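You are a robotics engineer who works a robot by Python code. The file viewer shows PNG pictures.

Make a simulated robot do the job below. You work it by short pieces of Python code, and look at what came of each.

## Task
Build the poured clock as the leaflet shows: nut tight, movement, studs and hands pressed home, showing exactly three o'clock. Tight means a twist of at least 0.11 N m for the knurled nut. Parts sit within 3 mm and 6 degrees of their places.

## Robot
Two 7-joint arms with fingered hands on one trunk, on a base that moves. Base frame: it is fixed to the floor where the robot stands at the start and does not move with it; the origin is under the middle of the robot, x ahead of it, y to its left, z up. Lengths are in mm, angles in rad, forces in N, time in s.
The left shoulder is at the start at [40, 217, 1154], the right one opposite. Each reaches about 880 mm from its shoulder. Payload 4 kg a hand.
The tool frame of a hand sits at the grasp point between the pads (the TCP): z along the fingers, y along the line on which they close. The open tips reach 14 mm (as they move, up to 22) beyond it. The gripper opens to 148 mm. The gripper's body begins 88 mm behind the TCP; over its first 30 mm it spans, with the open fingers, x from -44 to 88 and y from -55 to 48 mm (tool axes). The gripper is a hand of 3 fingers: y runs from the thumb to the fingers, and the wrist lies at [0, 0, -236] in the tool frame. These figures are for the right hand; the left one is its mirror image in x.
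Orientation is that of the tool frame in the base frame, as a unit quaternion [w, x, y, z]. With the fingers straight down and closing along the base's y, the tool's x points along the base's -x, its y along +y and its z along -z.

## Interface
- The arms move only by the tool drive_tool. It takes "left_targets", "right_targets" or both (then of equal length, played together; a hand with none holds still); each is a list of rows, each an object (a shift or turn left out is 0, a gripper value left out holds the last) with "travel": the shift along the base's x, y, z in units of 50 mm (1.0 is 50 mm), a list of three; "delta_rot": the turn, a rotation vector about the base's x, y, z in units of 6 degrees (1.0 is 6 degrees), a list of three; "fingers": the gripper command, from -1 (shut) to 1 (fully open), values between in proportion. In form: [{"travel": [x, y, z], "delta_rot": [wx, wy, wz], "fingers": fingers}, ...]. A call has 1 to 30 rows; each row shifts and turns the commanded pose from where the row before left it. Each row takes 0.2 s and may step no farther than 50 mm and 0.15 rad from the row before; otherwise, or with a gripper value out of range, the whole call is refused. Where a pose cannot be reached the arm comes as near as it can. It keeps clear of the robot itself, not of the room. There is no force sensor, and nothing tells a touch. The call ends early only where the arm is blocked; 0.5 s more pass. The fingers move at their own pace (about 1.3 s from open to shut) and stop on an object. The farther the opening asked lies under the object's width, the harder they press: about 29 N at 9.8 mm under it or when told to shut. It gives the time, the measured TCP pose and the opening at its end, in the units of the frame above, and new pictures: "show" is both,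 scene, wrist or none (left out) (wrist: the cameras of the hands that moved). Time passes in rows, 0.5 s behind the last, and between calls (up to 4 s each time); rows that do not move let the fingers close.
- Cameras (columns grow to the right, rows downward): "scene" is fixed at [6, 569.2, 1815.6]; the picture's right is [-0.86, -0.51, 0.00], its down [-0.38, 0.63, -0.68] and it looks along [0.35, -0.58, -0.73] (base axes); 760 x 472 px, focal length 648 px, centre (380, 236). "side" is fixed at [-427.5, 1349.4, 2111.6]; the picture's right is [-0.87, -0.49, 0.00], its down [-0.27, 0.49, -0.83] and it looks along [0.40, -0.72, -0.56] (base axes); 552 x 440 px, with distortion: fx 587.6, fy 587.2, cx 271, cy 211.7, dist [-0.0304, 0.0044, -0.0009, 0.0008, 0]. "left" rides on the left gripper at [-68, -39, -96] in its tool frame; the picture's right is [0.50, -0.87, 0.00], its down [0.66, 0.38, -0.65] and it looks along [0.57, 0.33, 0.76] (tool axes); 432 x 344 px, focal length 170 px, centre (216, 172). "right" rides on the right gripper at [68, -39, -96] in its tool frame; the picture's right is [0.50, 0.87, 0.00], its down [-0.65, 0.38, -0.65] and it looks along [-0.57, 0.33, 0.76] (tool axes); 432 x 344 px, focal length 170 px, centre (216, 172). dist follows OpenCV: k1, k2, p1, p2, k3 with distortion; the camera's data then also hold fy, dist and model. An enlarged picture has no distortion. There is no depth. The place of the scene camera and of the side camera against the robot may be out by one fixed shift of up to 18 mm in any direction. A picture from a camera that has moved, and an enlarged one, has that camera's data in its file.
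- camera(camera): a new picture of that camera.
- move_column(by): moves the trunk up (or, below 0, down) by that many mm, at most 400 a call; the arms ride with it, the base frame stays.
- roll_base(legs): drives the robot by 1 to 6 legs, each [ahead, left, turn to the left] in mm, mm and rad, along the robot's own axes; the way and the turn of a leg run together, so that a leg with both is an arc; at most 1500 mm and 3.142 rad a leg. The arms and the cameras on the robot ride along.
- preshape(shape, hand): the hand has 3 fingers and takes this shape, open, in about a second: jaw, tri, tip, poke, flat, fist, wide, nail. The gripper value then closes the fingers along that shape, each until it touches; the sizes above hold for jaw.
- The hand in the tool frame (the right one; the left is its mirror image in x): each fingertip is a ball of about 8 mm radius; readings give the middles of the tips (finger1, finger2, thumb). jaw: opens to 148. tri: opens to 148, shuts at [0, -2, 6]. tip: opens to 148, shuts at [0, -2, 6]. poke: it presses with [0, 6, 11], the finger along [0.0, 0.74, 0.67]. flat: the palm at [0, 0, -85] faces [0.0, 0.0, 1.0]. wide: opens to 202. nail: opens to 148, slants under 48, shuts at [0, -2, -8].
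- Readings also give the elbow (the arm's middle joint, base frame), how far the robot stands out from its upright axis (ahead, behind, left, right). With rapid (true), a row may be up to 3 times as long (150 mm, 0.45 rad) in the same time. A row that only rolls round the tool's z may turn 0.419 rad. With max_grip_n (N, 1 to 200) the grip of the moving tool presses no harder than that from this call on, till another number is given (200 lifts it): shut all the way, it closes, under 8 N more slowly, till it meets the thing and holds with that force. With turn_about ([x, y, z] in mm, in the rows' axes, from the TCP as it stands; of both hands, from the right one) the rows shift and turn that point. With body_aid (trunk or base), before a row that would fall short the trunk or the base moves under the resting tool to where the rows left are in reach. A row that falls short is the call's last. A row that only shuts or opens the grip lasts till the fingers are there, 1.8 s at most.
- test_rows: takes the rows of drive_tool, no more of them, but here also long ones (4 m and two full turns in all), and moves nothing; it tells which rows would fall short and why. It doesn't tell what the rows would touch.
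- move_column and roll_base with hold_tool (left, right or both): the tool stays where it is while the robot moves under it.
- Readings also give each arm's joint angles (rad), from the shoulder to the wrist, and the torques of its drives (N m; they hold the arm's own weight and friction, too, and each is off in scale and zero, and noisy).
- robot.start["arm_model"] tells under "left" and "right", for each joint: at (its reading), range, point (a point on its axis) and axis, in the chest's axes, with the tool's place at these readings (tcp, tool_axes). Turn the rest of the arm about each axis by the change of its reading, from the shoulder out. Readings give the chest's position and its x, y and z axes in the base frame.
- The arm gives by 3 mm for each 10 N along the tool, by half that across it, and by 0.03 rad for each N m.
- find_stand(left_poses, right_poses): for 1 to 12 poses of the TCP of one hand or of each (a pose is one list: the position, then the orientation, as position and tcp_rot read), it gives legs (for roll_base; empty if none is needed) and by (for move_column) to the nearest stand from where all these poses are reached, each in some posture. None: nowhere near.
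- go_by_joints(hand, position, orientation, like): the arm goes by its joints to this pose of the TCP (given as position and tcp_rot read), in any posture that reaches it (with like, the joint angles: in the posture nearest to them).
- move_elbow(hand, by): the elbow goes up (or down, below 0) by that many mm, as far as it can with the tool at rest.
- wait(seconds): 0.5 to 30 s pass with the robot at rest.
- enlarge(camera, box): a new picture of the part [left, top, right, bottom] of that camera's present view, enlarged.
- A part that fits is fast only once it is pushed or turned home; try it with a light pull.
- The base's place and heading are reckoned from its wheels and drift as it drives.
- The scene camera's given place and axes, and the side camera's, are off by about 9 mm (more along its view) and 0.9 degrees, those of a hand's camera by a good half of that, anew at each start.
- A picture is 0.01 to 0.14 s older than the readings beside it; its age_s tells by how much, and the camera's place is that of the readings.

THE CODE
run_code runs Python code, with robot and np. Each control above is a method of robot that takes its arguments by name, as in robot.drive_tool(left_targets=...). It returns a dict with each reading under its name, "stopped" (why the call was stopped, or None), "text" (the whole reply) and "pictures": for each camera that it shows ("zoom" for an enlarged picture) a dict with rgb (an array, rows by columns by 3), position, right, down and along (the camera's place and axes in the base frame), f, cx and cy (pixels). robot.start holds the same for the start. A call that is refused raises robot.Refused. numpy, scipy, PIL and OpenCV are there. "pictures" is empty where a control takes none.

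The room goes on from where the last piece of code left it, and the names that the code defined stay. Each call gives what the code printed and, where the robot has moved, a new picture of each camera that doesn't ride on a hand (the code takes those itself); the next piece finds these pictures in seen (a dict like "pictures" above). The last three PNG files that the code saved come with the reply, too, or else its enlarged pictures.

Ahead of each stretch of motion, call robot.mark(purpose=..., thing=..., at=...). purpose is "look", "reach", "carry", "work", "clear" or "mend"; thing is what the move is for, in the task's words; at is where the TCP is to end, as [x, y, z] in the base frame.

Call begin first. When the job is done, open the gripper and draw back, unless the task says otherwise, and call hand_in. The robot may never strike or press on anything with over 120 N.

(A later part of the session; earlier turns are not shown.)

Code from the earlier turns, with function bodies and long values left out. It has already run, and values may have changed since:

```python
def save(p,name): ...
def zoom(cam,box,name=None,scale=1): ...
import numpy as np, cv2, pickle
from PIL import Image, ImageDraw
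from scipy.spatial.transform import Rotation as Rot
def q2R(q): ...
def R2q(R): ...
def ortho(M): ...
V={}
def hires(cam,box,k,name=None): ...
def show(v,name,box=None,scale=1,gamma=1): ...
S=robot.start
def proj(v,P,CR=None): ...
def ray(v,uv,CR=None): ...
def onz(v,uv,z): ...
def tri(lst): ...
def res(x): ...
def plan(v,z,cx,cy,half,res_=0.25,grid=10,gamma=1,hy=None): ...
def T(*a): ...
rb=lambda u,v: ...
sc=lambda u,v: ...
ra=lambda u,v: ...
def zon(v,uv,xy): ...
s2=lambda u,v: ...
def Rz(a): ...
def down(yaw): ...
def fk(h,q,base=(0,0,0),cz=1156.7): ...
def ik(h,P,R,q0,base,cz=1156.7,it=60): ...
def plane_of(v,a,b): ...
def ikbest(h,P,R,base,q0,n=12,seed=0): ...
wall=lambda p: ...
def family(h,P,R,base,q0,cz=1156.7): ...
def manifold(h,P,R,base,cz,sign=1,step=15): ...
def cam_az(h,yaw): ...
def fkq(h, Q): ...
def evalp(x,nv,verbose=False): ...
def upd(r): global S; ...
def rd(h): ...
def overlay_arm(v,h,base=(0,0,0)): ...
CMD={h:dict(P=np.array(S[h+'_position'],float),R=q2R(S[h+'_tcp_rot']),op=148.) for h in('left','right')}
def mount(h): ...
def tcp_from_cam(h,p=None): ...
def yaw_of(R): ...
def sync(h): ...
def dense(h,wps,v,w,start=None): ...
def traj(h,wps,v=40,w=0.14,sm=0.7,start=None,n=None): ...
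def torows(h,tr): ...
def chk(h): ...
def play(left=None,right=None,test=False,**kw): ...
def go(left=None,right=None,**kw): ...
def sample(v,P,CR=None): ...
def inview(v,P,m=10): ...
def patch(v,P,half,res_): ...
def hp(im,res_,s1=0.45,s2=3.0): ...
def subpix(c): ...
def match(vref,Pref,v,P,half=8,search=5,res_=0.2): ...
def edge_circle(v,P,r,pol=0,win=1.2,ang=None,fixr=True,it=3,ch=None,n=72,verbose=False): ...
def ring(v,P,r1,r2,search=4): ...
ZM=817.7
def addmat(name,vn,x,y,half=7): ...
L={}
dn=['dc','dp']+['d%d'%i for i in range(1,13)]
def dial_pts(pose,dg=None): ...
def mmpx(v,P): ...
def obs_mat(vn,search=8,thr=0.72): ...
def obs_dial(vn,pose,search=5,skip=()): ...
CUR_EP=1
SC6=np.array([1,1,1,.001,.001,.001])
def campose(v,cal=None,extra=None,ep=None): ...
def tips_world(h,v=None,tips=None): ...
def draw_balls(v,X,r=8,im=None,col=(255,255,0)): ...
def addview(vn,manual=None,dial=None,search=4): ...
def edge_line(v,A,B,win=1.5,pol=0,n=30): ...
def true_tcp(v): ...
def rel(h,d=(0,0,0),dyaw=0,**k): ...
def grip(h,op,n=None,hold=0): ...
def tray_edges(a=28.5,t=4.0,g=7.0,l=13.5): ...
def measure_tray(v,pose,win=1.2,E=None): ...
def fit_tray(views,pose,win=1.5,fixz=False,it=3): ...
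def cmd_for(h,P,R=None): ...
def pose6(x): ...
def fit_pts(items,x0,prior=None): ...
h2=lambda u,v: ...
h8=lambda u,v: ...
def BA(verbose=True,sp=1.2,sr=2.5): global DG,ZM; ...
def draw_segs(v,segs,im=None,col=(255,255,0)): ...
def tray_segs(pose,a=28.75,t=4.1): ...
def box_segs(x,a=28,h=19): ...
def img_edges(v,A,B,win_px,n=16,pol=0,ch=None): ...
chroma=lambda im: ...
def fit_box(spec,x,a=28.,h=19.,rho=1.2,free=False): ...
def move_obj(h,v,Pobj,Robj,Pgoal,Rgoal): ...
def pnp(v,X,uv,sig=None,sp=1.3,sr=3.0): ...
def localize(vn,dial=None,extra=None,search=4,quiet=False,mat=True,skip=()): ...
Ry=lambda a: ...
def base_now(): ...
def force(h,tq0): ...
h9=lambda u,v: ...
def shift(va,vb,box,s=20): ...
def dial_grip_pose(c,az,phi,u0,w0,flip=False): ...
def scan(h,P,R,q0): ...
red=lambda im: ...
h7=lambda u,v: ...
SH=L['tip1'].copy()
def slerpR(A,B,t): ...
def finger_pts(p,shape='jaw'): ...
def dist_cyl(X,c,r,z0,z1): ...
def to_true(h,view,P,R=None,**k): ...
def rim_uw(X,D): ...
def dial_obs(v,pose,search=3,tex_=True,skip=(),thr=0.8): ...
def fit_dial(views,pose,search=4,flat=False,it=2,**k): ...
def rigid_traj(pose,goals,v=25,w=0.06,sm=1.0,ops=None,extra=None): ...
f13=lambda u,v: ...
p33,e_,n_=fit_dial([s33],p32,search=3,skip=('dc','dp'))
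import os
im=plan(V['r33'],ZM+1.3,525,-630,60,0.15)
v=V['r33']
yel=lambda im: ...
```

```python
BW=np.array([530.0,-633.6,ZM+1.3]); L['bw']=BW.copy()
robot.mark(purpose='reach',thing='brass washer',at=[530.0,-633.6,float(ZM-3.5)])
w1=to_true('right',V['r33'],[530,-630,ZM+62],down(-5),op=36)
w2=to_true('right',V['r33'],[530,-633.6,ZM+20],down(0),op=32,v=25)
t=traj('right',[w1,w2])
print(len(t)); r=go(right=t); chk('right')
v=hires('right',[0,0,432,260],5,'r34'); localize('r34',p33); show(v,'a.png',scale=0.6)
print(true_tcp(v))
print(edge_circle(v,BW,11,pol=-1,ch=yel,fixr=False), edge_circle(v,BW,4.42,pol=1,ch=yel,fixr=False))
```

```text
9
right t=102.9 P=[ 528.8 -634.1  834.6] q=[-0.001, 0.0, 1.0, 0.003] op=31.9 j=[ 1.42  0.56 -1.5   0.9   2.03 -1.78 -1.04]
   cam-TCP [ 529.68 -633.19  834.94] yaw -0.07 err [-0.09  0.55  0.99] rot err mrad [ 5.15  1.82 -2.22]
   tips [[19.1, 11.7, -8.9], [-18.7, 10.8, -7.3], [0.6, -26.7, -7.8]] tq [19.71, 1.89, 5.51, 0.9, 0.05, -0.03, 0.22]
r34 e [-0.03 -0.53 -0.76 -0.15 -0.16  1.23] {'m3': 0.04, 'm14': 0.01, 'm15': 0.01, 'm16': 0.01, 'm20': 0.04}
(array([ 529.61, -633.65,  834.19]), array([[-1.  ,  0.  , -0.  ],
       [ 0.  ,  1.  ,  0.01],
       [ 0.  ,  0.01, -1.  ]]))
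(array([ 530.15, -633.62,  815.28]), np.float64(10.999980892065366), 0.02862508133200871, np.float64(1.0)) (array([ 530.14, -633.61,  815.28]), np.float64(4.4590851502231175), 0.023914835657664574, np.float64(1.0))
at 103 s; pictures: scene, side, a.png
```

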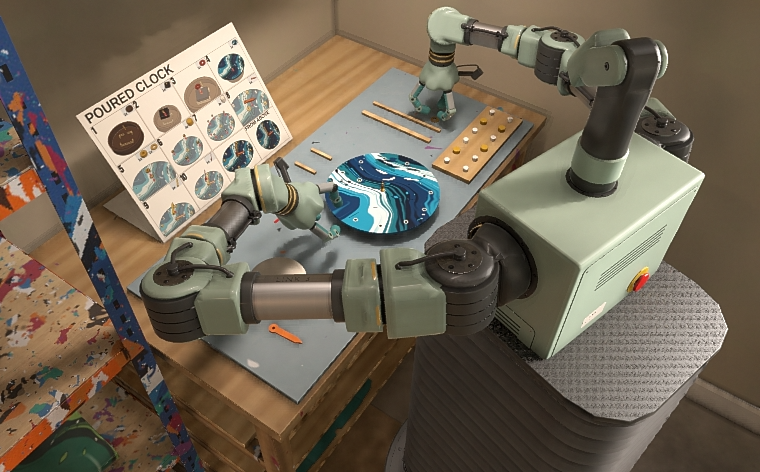

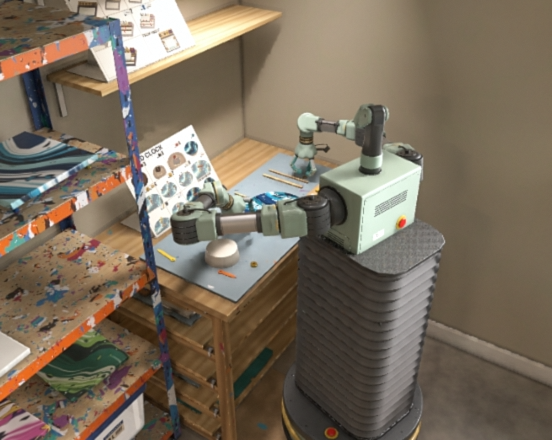

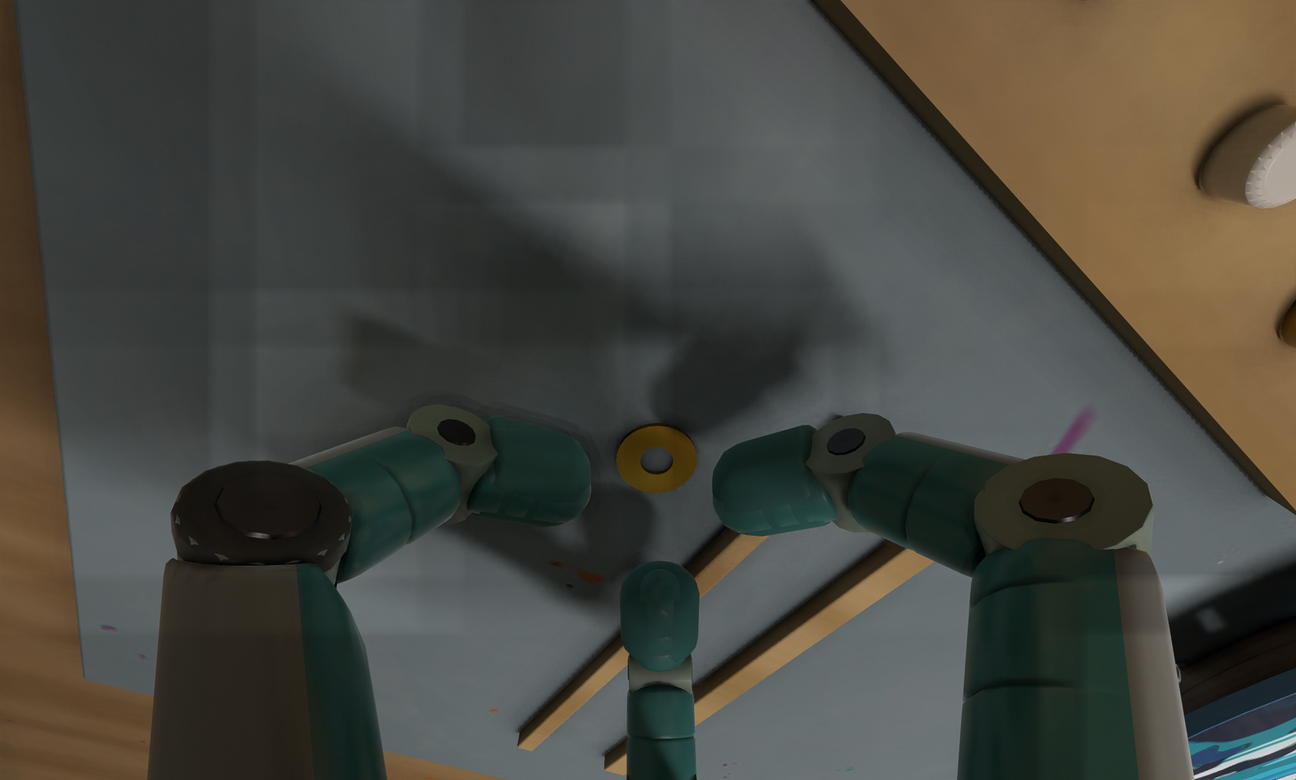

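```python
tq0=np.array(S['right_joint torques'])
w=to_true('right',V['r34'],[530.15,-632.8,ZM-3.5],down(0),v=10)
r=go(right=traj('right',[w])); chk('right'); print('F',force('right',tq0))
v=hires('right',[100,60,330,260],5,'r35'); localize('r35',p33); show(v,'a.png')
print(true_tcp(v)[0])
print(edge_circle(v,BW,11,pol=-1,ch=yel,fixr=False), edge_circle(v,BW,4.42,pol=1,ch=yel,fixr=False))
```

```text
right t=104.4 P=[ 529.1 -632.4  811. ] q=[0.0, 0.0, 1.0, 0.0] op=32.7 j=[ 1.38  0.55 -1.53  0.87  2.   -1.7  -1.08]
   cam-TCP [ 529.49 -632.33  811.68] yaw 0.03 err [-0.82  0.55  1.44] rot err mrad [ 5.68 -0.55 -0.41]
   tips [[20.2, 11.9, -8.4], [-21.3, 12.5, -7.3], [0.1, -24.2, -7.9]] tq [18.94, 2.06, 5.22, 0.79, 0.02, 0.11, 0.19]
F [0.23 0.19 1.18]
r35 e [ 0.09 -0.43 -0.55 -0.35  0.85 -0.17] {'m15': 0.01, 'm20': 0.01}
[ 529.5  -632.81  811.05]
(array([ 530.07, -633.61,  815.28]), np.float64(11.008317558955289), 0.03485193025633091, np.float64(1.0)) (array([ 530.09, -633.57,  815.28]), np.float64(4.477167806314675), 0.020485986304369902, np.float64(1.0))
at 104 s; pictures: scene, side, a.png
```

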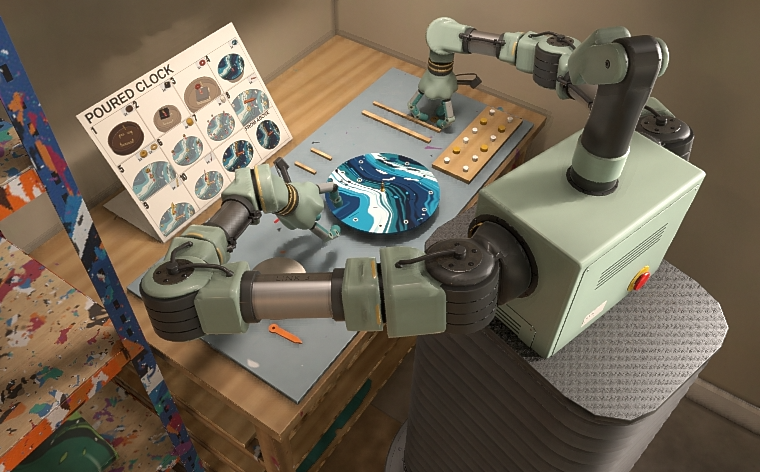

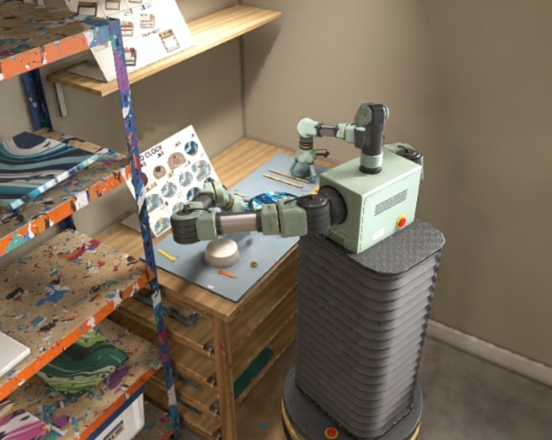

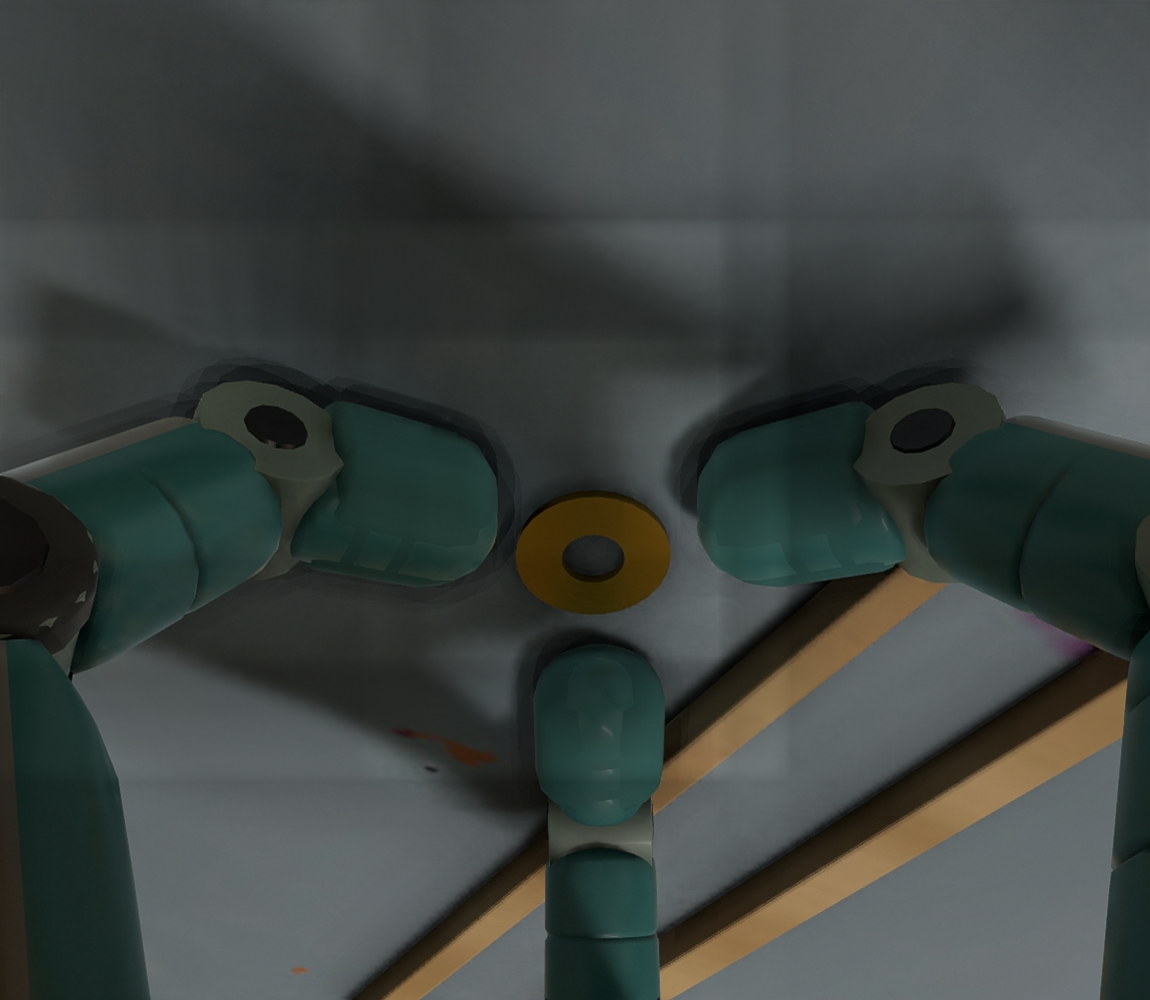

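```python
r=play(right=[dict(rel('right',(0.2,0,-1.0)),op=32)])
print('F',force('right',tq0), S['right_position'])
grip('right',0,n=5); chk('right'); print('F',force('right',tq0))
v=hires('right',[100,60,330,260],5,'r36'); localize('r36',p33); show(v,'a.png')
print(true_tcp(v)[0])
print(edge_circle(v,BW,11,pol=-1,ch=yel,fixr=False), edge_circle(v,BW,4.42,pol=1,ch=yel,fixr=False))
```

```text
F [-4.46  0.56  5.71] [529.3, -632.9, 811.0]
right t=106.0 P=[ 529.6 -632.6  810.8] q=[0.001, 0.0, 1.0, 0.0] op=18.4 j=[ 1.38  0.54 -1.53  0.87  1.99 -1.7  -1.08]
   cam-TCP [ 529.98 -632.58  811.42] yaw 0.02 err [-0.53  0.3   2.19] rot err mrad [ 5.37 -1.4  -0.68]
   tips [[14.3, 7.6, -8.0], [-13.5, 8.1, -7.8], [-0.2, -16.0, -7.8]] tq [17.83, 1.99, 4.7, 0.85, 0.14, -0.1, 0.24]
F [ 1.05 -0.29  2.58]
r36 e [ 0.1  -0.43 -0.57 -0.36  0.83 -0.  ] {'m15': 0.01, 'm20': 0.02}
[ 530.   -633.04  810.78]
(array([ 530.36, -632.98,  815.28]), np.float64(11.026941911029164), 0.04858970866759318, np.float64(0.4583333333333333)) (array([ 530.36, -632.95,  815.28]), np.float64(4.479820216815892), 0.03398718775306219, np.float64(0.8888888888888888))
at 106 s; pictures: scene, side, a.png
```

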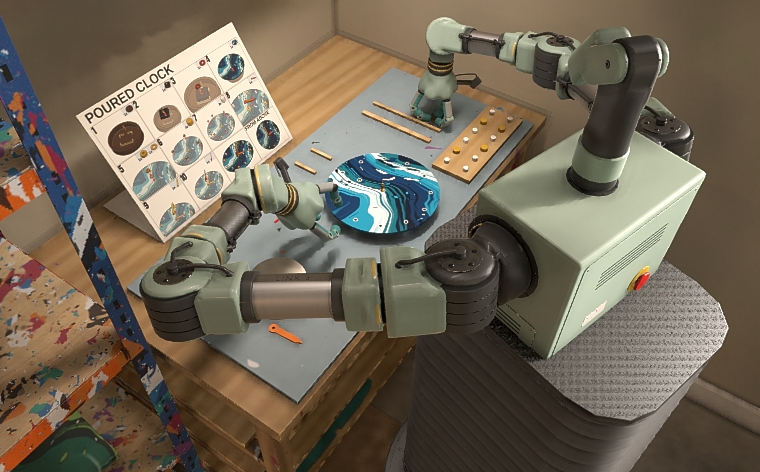

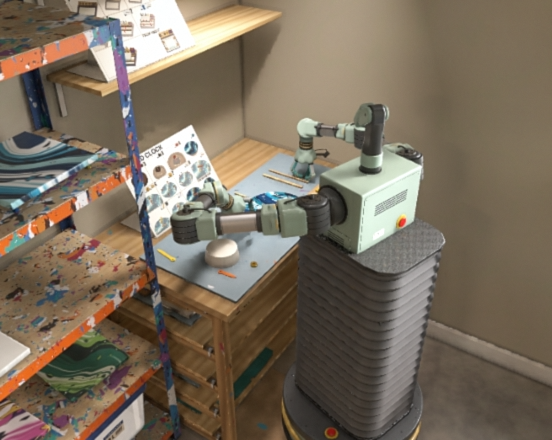

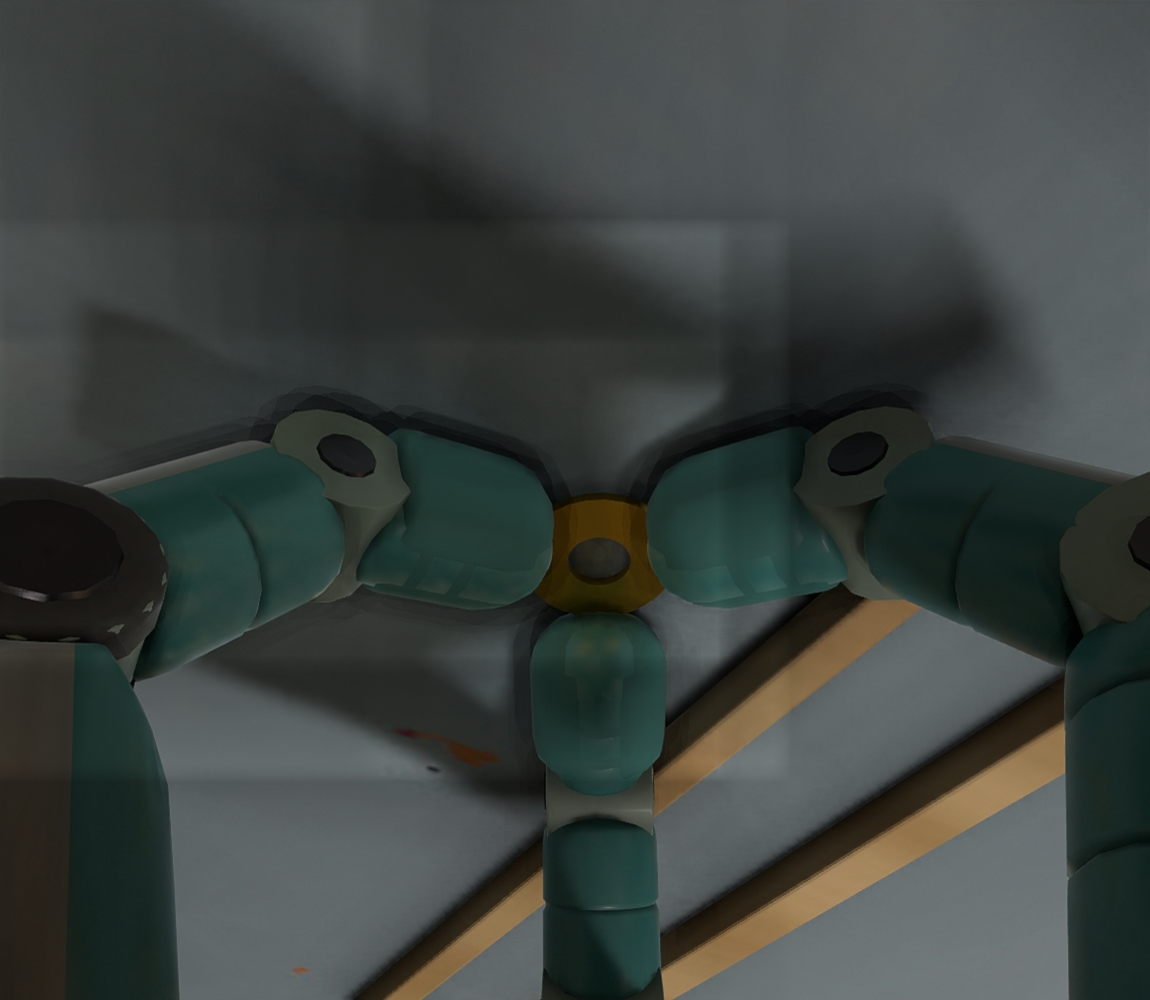

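```python
robot.mark(purpose='carry',thing='brass washer',at=[493.4,-308.8,848.0])
c=CMD['right']
r=play(right=[dict(P=c['P']+np.array([0,0,z]),R=c['R'],op=0) for z in (4,12,20,28)]); chk('right')
v=hires('right',[100,60,330,260],5,'r37'); show(v,'a.png')
```

```text
right t=107.4 P=[ 528.9 -631.7  838.6] q=[0.0, 0.0, 1.0, 0.0] op=16.5 j=[ 1.43  0.56 -1.52  0.91  2.03 -1.76 -1.03]
   cam-TCP [ 529.98 -630.6   838.64] yaw -0.05 err [-0.53  2.28  1.41] rot err mrad [ 6.04  0.14 -1.94]
   tips [[14.3, 7.6, -8.0], [-13.5, 8.1, -7.8], [-0.2, -16.0, -7.8]] tq [19.99, 0.99, 5.63, 0.21, 0.08, -0.05, 0.14]
at 107 s; pictures: scene, side, a.png
```

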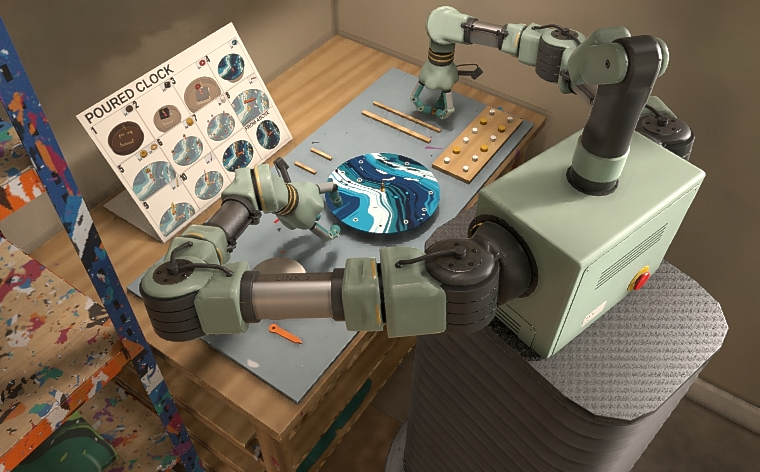

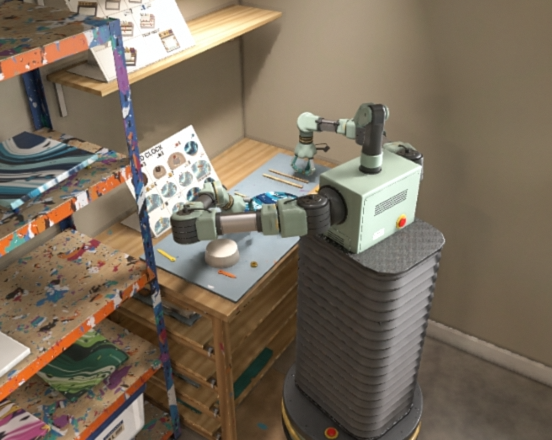

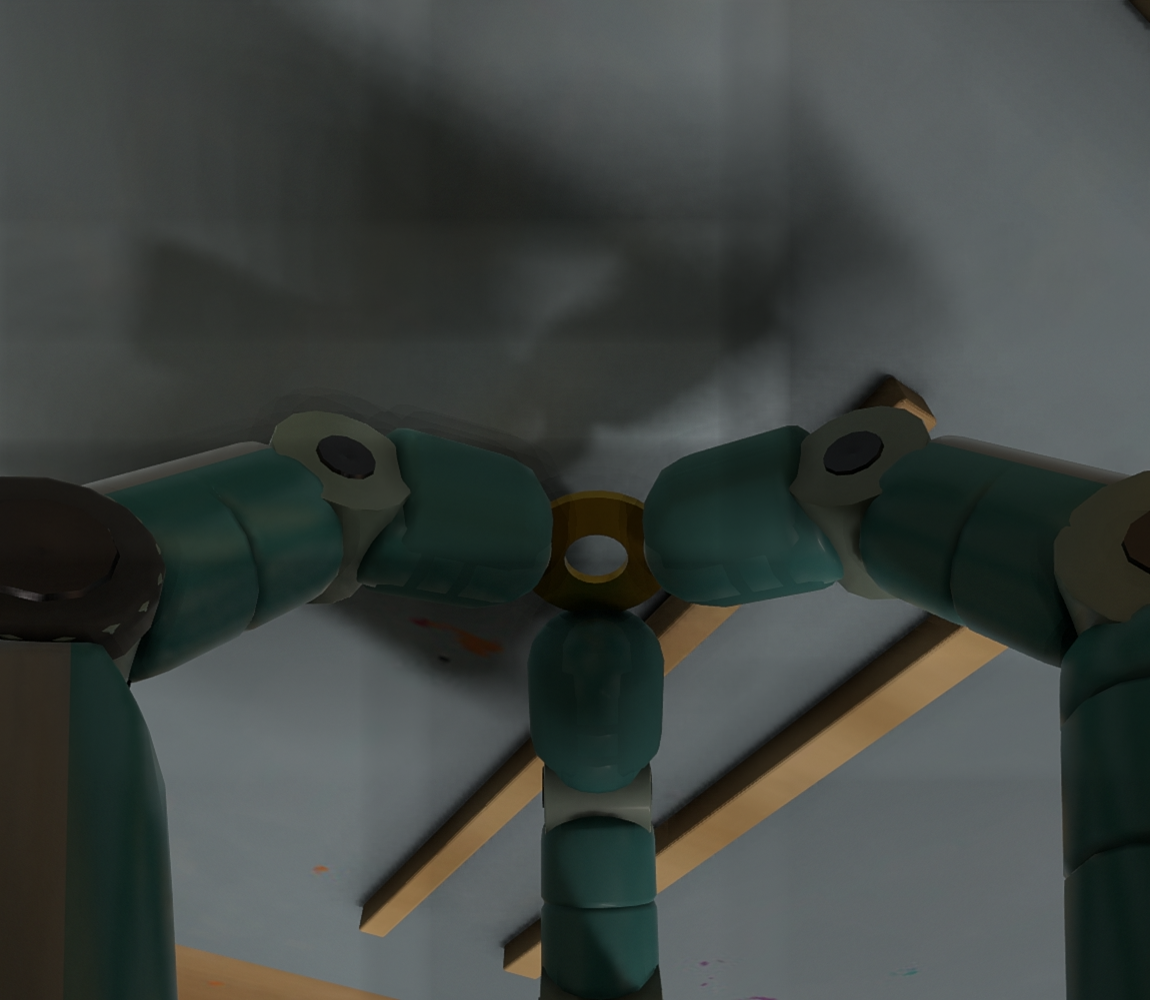

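```python
Pt,Rt=true_tcp(V['r36'])
off=np.array([530.36,-632.96,815.3])-Pt; print('washer in tool',Rt.T@off)
BWt=Rt.T@off
c=CMD['right']['P']
Rg=down(30); Pg=np.array([SH[0],SH[1],SH[2]+7])-Rg@BWt
t=traj('right',[dict(P=[524,-590,890],R=down(4)),dict(P=[Pg[0]+2,Pg[1]-15,902],R=Rg),dict(P=Pg,R=Rg,v=15)],v=40)
print(len(t)); r=go(right=t); chk('right')
v=hires('right',[0,0,432,260],5,'r38'); s=hires('scene',[320,135,450,250],6,'sc38'); l=hires('left',[0,0,432,260],4,'l38')
show(v,'a.png',scale=0.6); show(s,'b.png'); show(l,'c.png',scale=0.6)
```

```text
washer in tool [-0.37  0.08 -4.52]
13
right t=110.5 P=[ 491.8 -310.6  880.6] q=[0.001, -0.258, 0.966, 0.004] op=16.4 j=[ 1.55  0.3  -1.66  1.66  2.09 -1.78 -0.53]
   cam-TCP [ 492.71 -309.21  879.27] yaw 29.85 err [-0.43 -0.15 -0.28] rot err mrad [ 7.22 -1.85 -2.54]
   tips [[14.3, 7.6, -8.0], [-13.5, 8.1, -7.8], [-0.2, -16.0, -7.8]] tq [17.66, -0.05, 7.35, -0.07, -0.01, 0.02, 0.15]
at 110 s; pictures: scene, side, a.png, b.png, c.png
```

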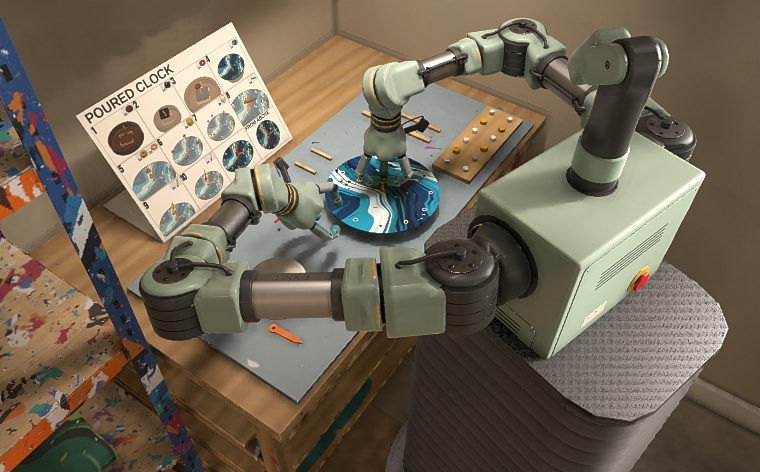

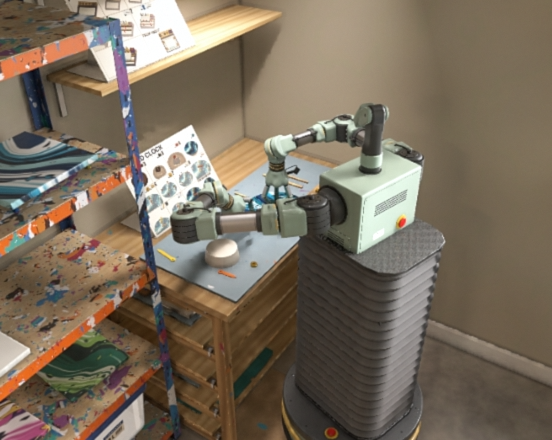

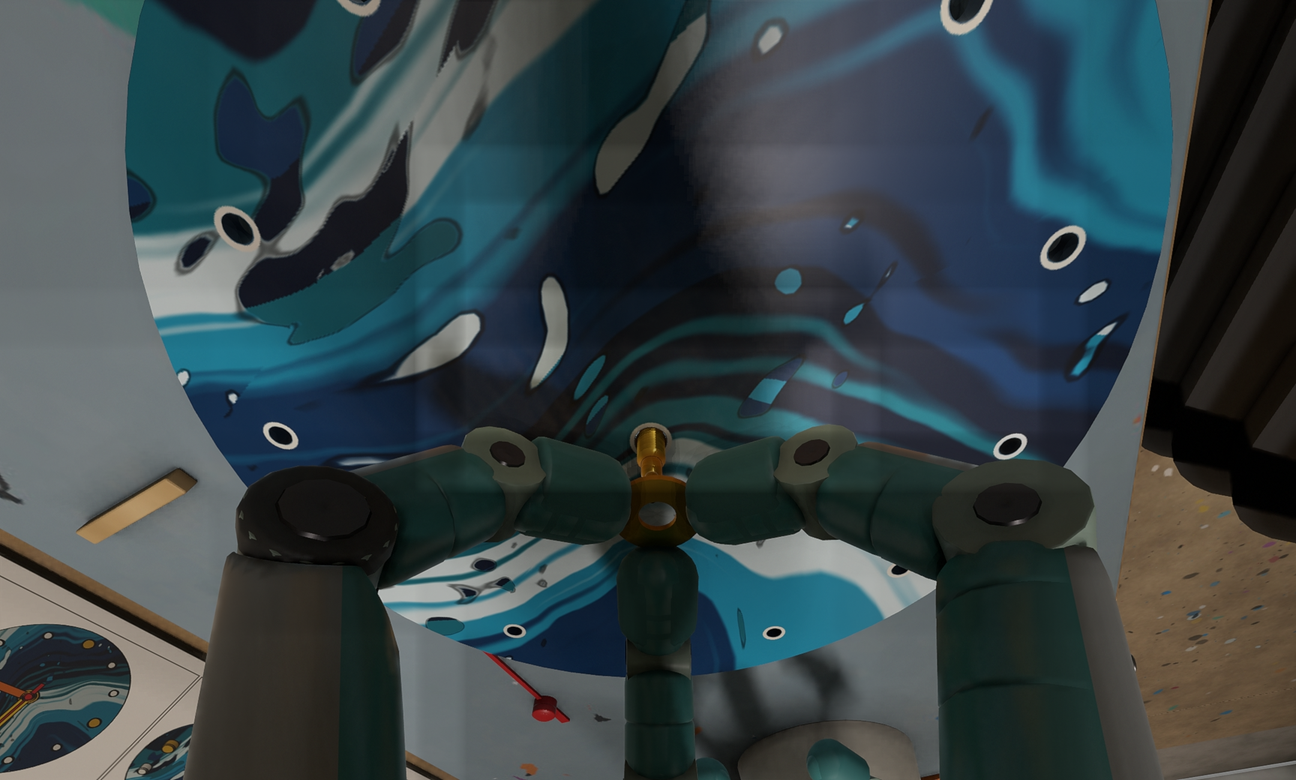

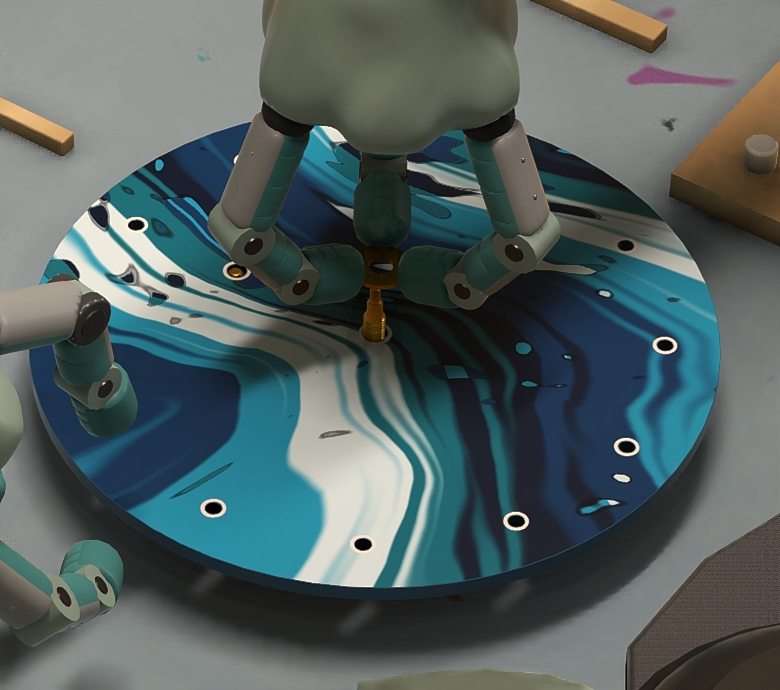

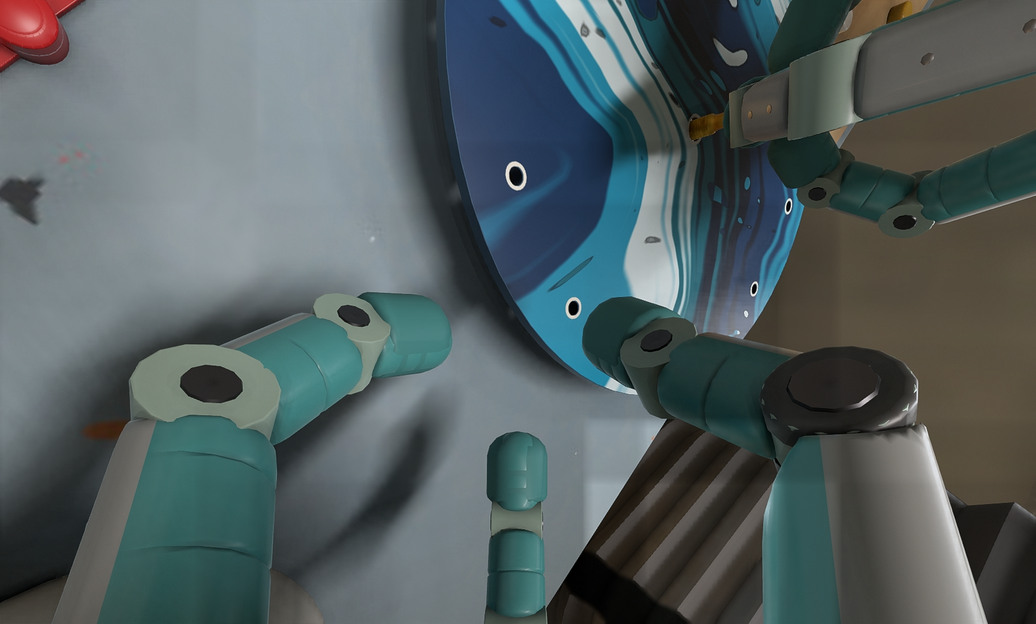

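```python
print(p33)
pd,res,n=fit_dial([V['sc38']],p33,flat=True); print(pd,res,n)
def loc_dial(vn,pose,search=4,skip=(),quiet=False):
    v=V[vn]; v.setdefault('ep',CUR_EP); v.setdefault('e',np.zeros(6))
    pose=np.r_[pose,np.zeros(6-len(pose))]; R=pose6(pose)
    for se in (search,1.5):
        o=dial_obs(v,pose,se,skip=skip)
        if len(o)<3: print('few',list(o)); return
        e=pnp(v,[R@P+pose[:3] for P,uv in o.values()],[uv for P,uv in o.values()],[0.07 if n in dn else 0.12 for n in o])
    if not quiet: print(vn,'n',len(o),'med %.2f max %.2f'%(np.median(e),np.max(e)),'e',v['e']/SC6)
    return o
loc_dial('r38',p33); v=V['r38']
Pt,Rt=true_tcp(v); print(Pt, Pt+Rt@BWt, Rot.from_matrix(Rt@down(30).T).as_rotvec())
W=Pt+Rt@BWt
show(v,'a.png',box=(980,660,1220,940),scale=4,gamma=0.7); show(V['sc38'],'b.png',box=(330,220,430,360),scale=7,gamma=0.7)
print(proj(v,W),proj(V['sc38'],W))
```

```text
[ 493.12 -309.18  850.47   -0.03   -0.     -0.  ]
[ 493.11 -309.18  850.47   -0.03   -0.     -0.  ] 0.014613861009754758 [34]
r38 n 38 med 0.04 max 0.37 e [-1.49  0.16  0.36  0.77  0.75 -0.15]
[ 491.16 -308.98  879.65] [ 491.44 -308.76  884.18] [ 0.01 -0.   -0.  ]
[1099.18  861.91] [380.62 266.91]
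at 110 s; pictures: a.png, b.png
```

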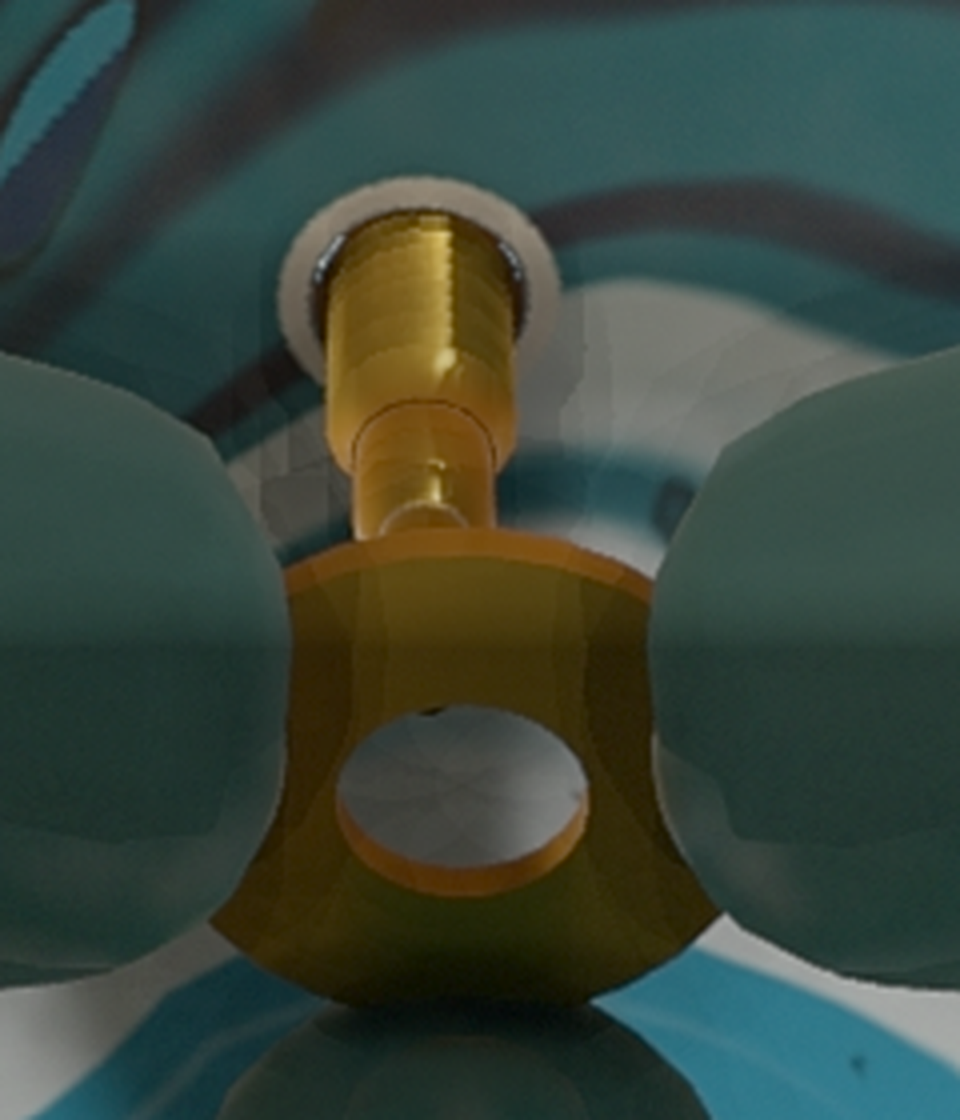

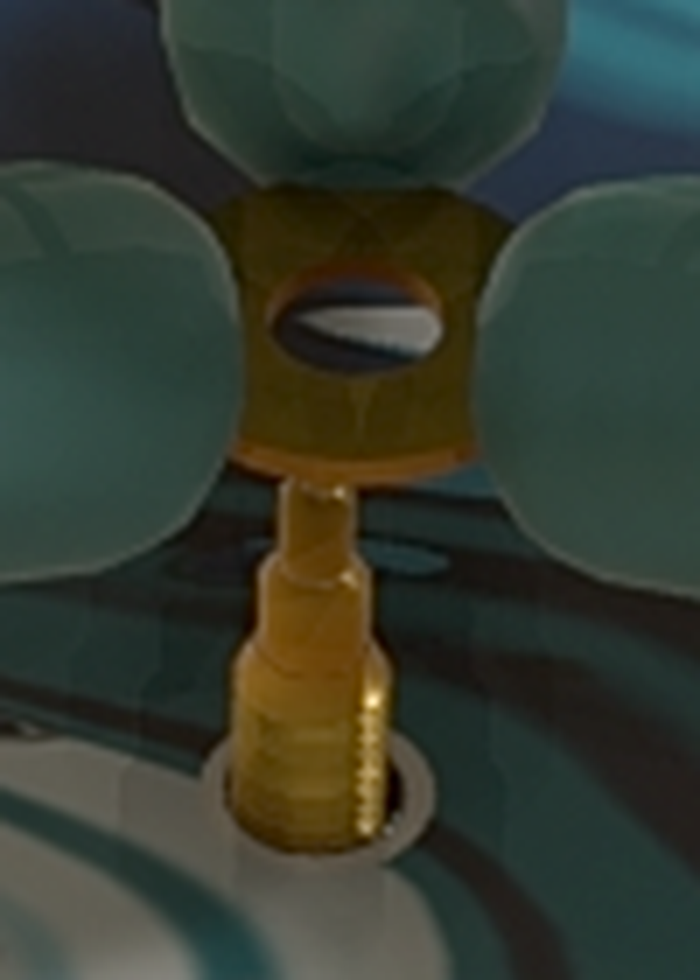

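```python
W=T(V['r38'],(1095.6,860.25),V['sc38'],(381.07,265.2)); print(W)
W=W[0] if isinstance(W,tuple) else W
Pt,Rt=true_tcp(V['r38']); BWt=Rt.T@(W-Pt); print(BWt)
w1=move_obj('right',V['r38'],W,Rt,[SH[0],SH[1],882],down(30)); w2=move_obj('right',V['r38'],W,Rt,[SH[0],SH[1],863.5],down(30))
t=traj('right',[dict(w1,n=1.2),dict(w2,v=8)],sm=0.4); print(len(t)); go(right=t); chk('right')
v=hires('right',[60,0,380,260],5,'r39'); s=hires('scene',[320,135,450,250],6,'sc39')
loc_dial('r39',p33); Pt,Rt=true_tcp(v); W=Pt+Rt@BWt; print(Pt,W,Rot.from_matrix(Rt@down(30).T).as_rotvec())
a=proj(v,W); b=proj(s,W); print(a,b)
show(v,'a.png',box=(680,720,920,960),scale=4,gamma=0.7); show(s,'b.png',box=(330,260,430,360),scale=7,gamma=0.7)
```

```text
[ 491.65 -309.44  884.36]
[-0.22 -0.61 -4.71]
5
right t=112.0 P=[ 493.2 -308.6  859.5] q=[-0.001, -0.258, 0.966, 0.0] op=16.4 j=[ 1.51  0.28 -1.67  1.64  2.05 -1.77 -0.54]
   cam-TCP [ 493.62 -308.62  859.5 ] yaw 29.85 err [-1.29 -0.17  0.82] rot err mrad [ 4.63  3.22 -5.32]
   tips [[14.3, 7.6, -8.0], [-13.5, 8.1, -7.8], [-0.2, -16.0, -7.8]] tq [18.46, -0.1, 7.02, 0.61, 0.03, 0.01, 0.23]
r39 n 26 med 0.04 max 0.42 e [-0.5   0.68 -0.05  0.67 -1.73 -0.1 ]
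[ 493.29 -307.88  859.56] [ 493.79 -308.28  864.27] [-0.  0. -0.]
[795.57 860.28] [373.09 306.14]
at 112 s; pictures: scene, side, a.png, b.png
```

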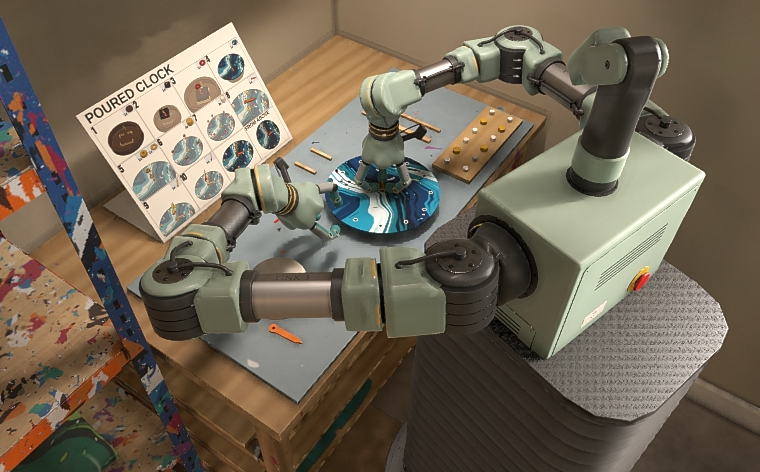

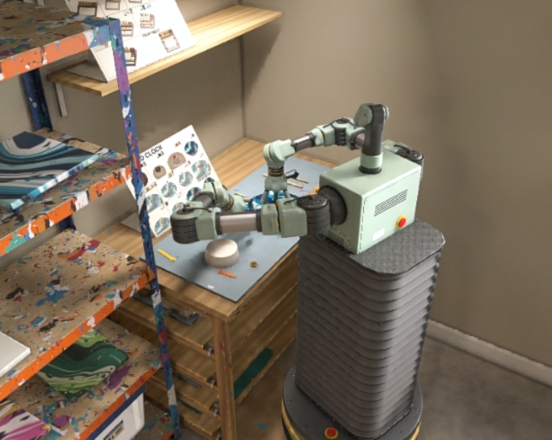

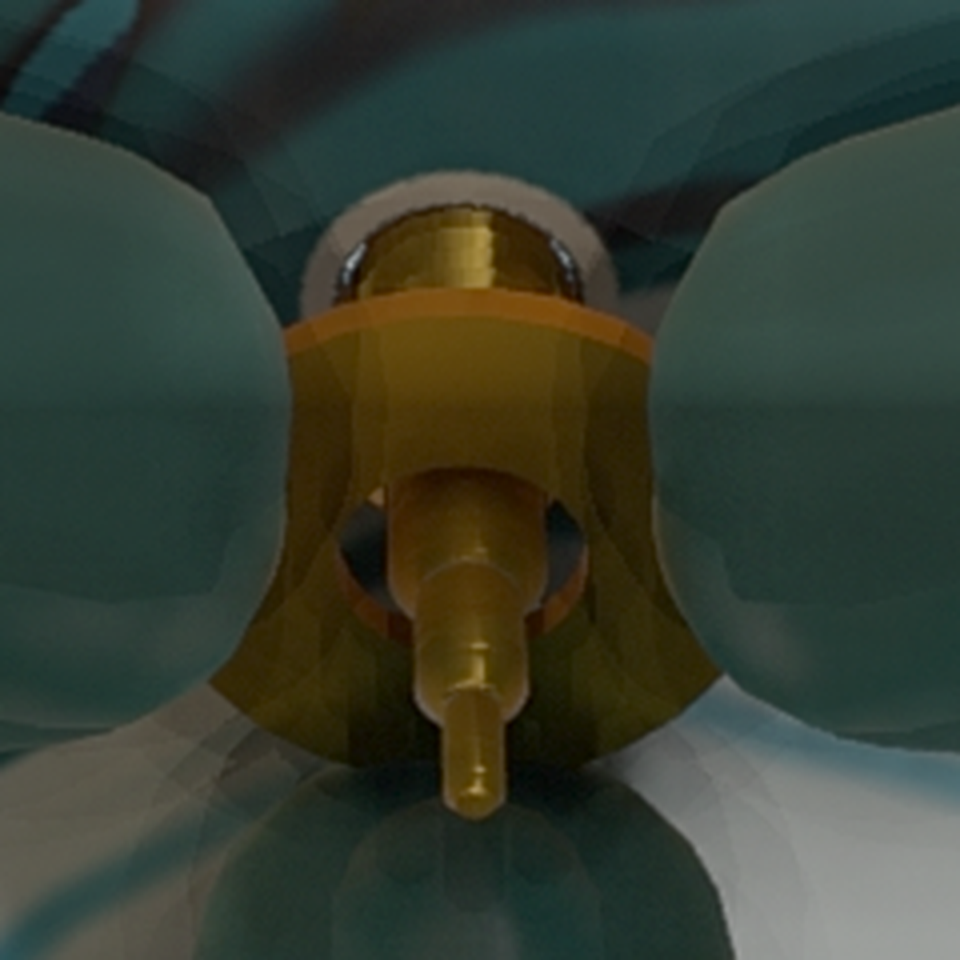

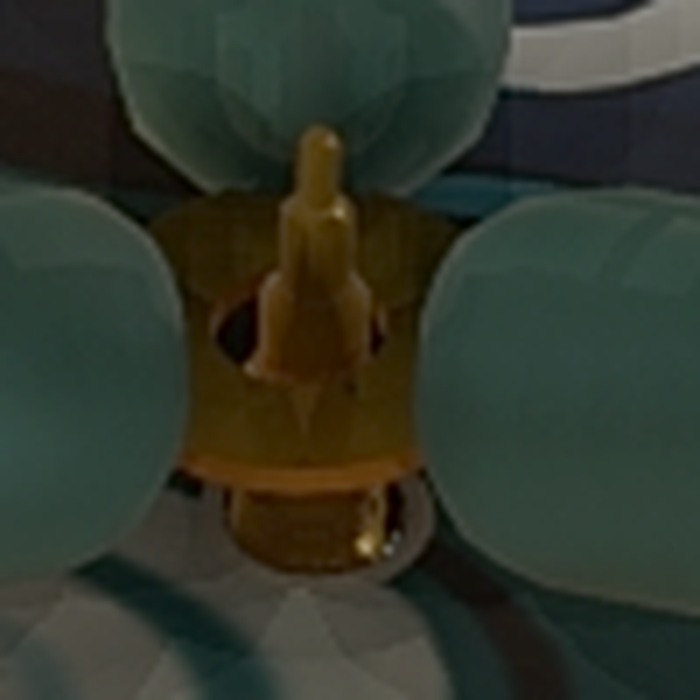

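```python
tq0=np.array(S['right_joint torques'])
w1=move_obj('right',V['r39'],W,Rt,[SH[0],SH[1],862],down(30)); w2=move_obj('right',V['r39'],W,Rt,[SH[0],SH[1],852.8],down(30))
w1['R']=w2['R']=CMD['right']['R']
t=traj('right',[dict(w1,n=1),dict(w2,v=4)],sm=0.4); print(len(t)); go(right=t); chk('right'); print(force('right',tq0))
v=hires('right',[60,0,380,260],5,'r40'); s=hires('scene',[320,135,450,250],6,'sc40')
print(fit_dial([s],p33,flat=True))
loc_dial('r40',p33); Pt,Rt=true_tcp(v); W=Pt+Rt@BWt; print(Pt,W,Rot.from_matrix(Rt@down(30).T).as_rotvec())
show(v,'a.png',box=(680,760,920,1000),scale=4,gamma=0.7); show(s,'b.png',box=(330,260,430,360),scale=7,gamma=0.7)
```

```text
5
right t=113.4 P=[ 493.4 -309.2  849.5] q=[-0.001, -0.258, 0.966, 0.0] op=16.4 j=[ 1.49  0.29 -1.67  1.63  2.02 -1.76 -0.55]
   cam-TCP [ 493.26 -307.9   848.65] yaw 29.83 err [-1.29  1.06  1.44] rot err mrad [ 6.07  2.02 -5.6 ]
   tips [[14.3, 7.6, -8.0], [-13.5, 8.1, -7.8], [-0.2, -16.0, -7.8]] tq [17.54, 0.23, 6.97, 0.78, -0.01, 0.07, 0.26]
[0.53 0.16 1.12]
(array([ 493.11, -309.19,  850.47,   -0.03,   -0.  ,   -0.  ]), 0.012208979590238127, [32])
r40 n 24 med 0.03 max 0.26 e [-0.41 -0.75  0.51 -0.46 -0.41  0.4 ]
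[ 492.86 -308.68  849.14] [ 493.36 -309.08  853.85] [-0.  0. -0.]
at 113 s; pictures: scene, side, a.png, b.png
```

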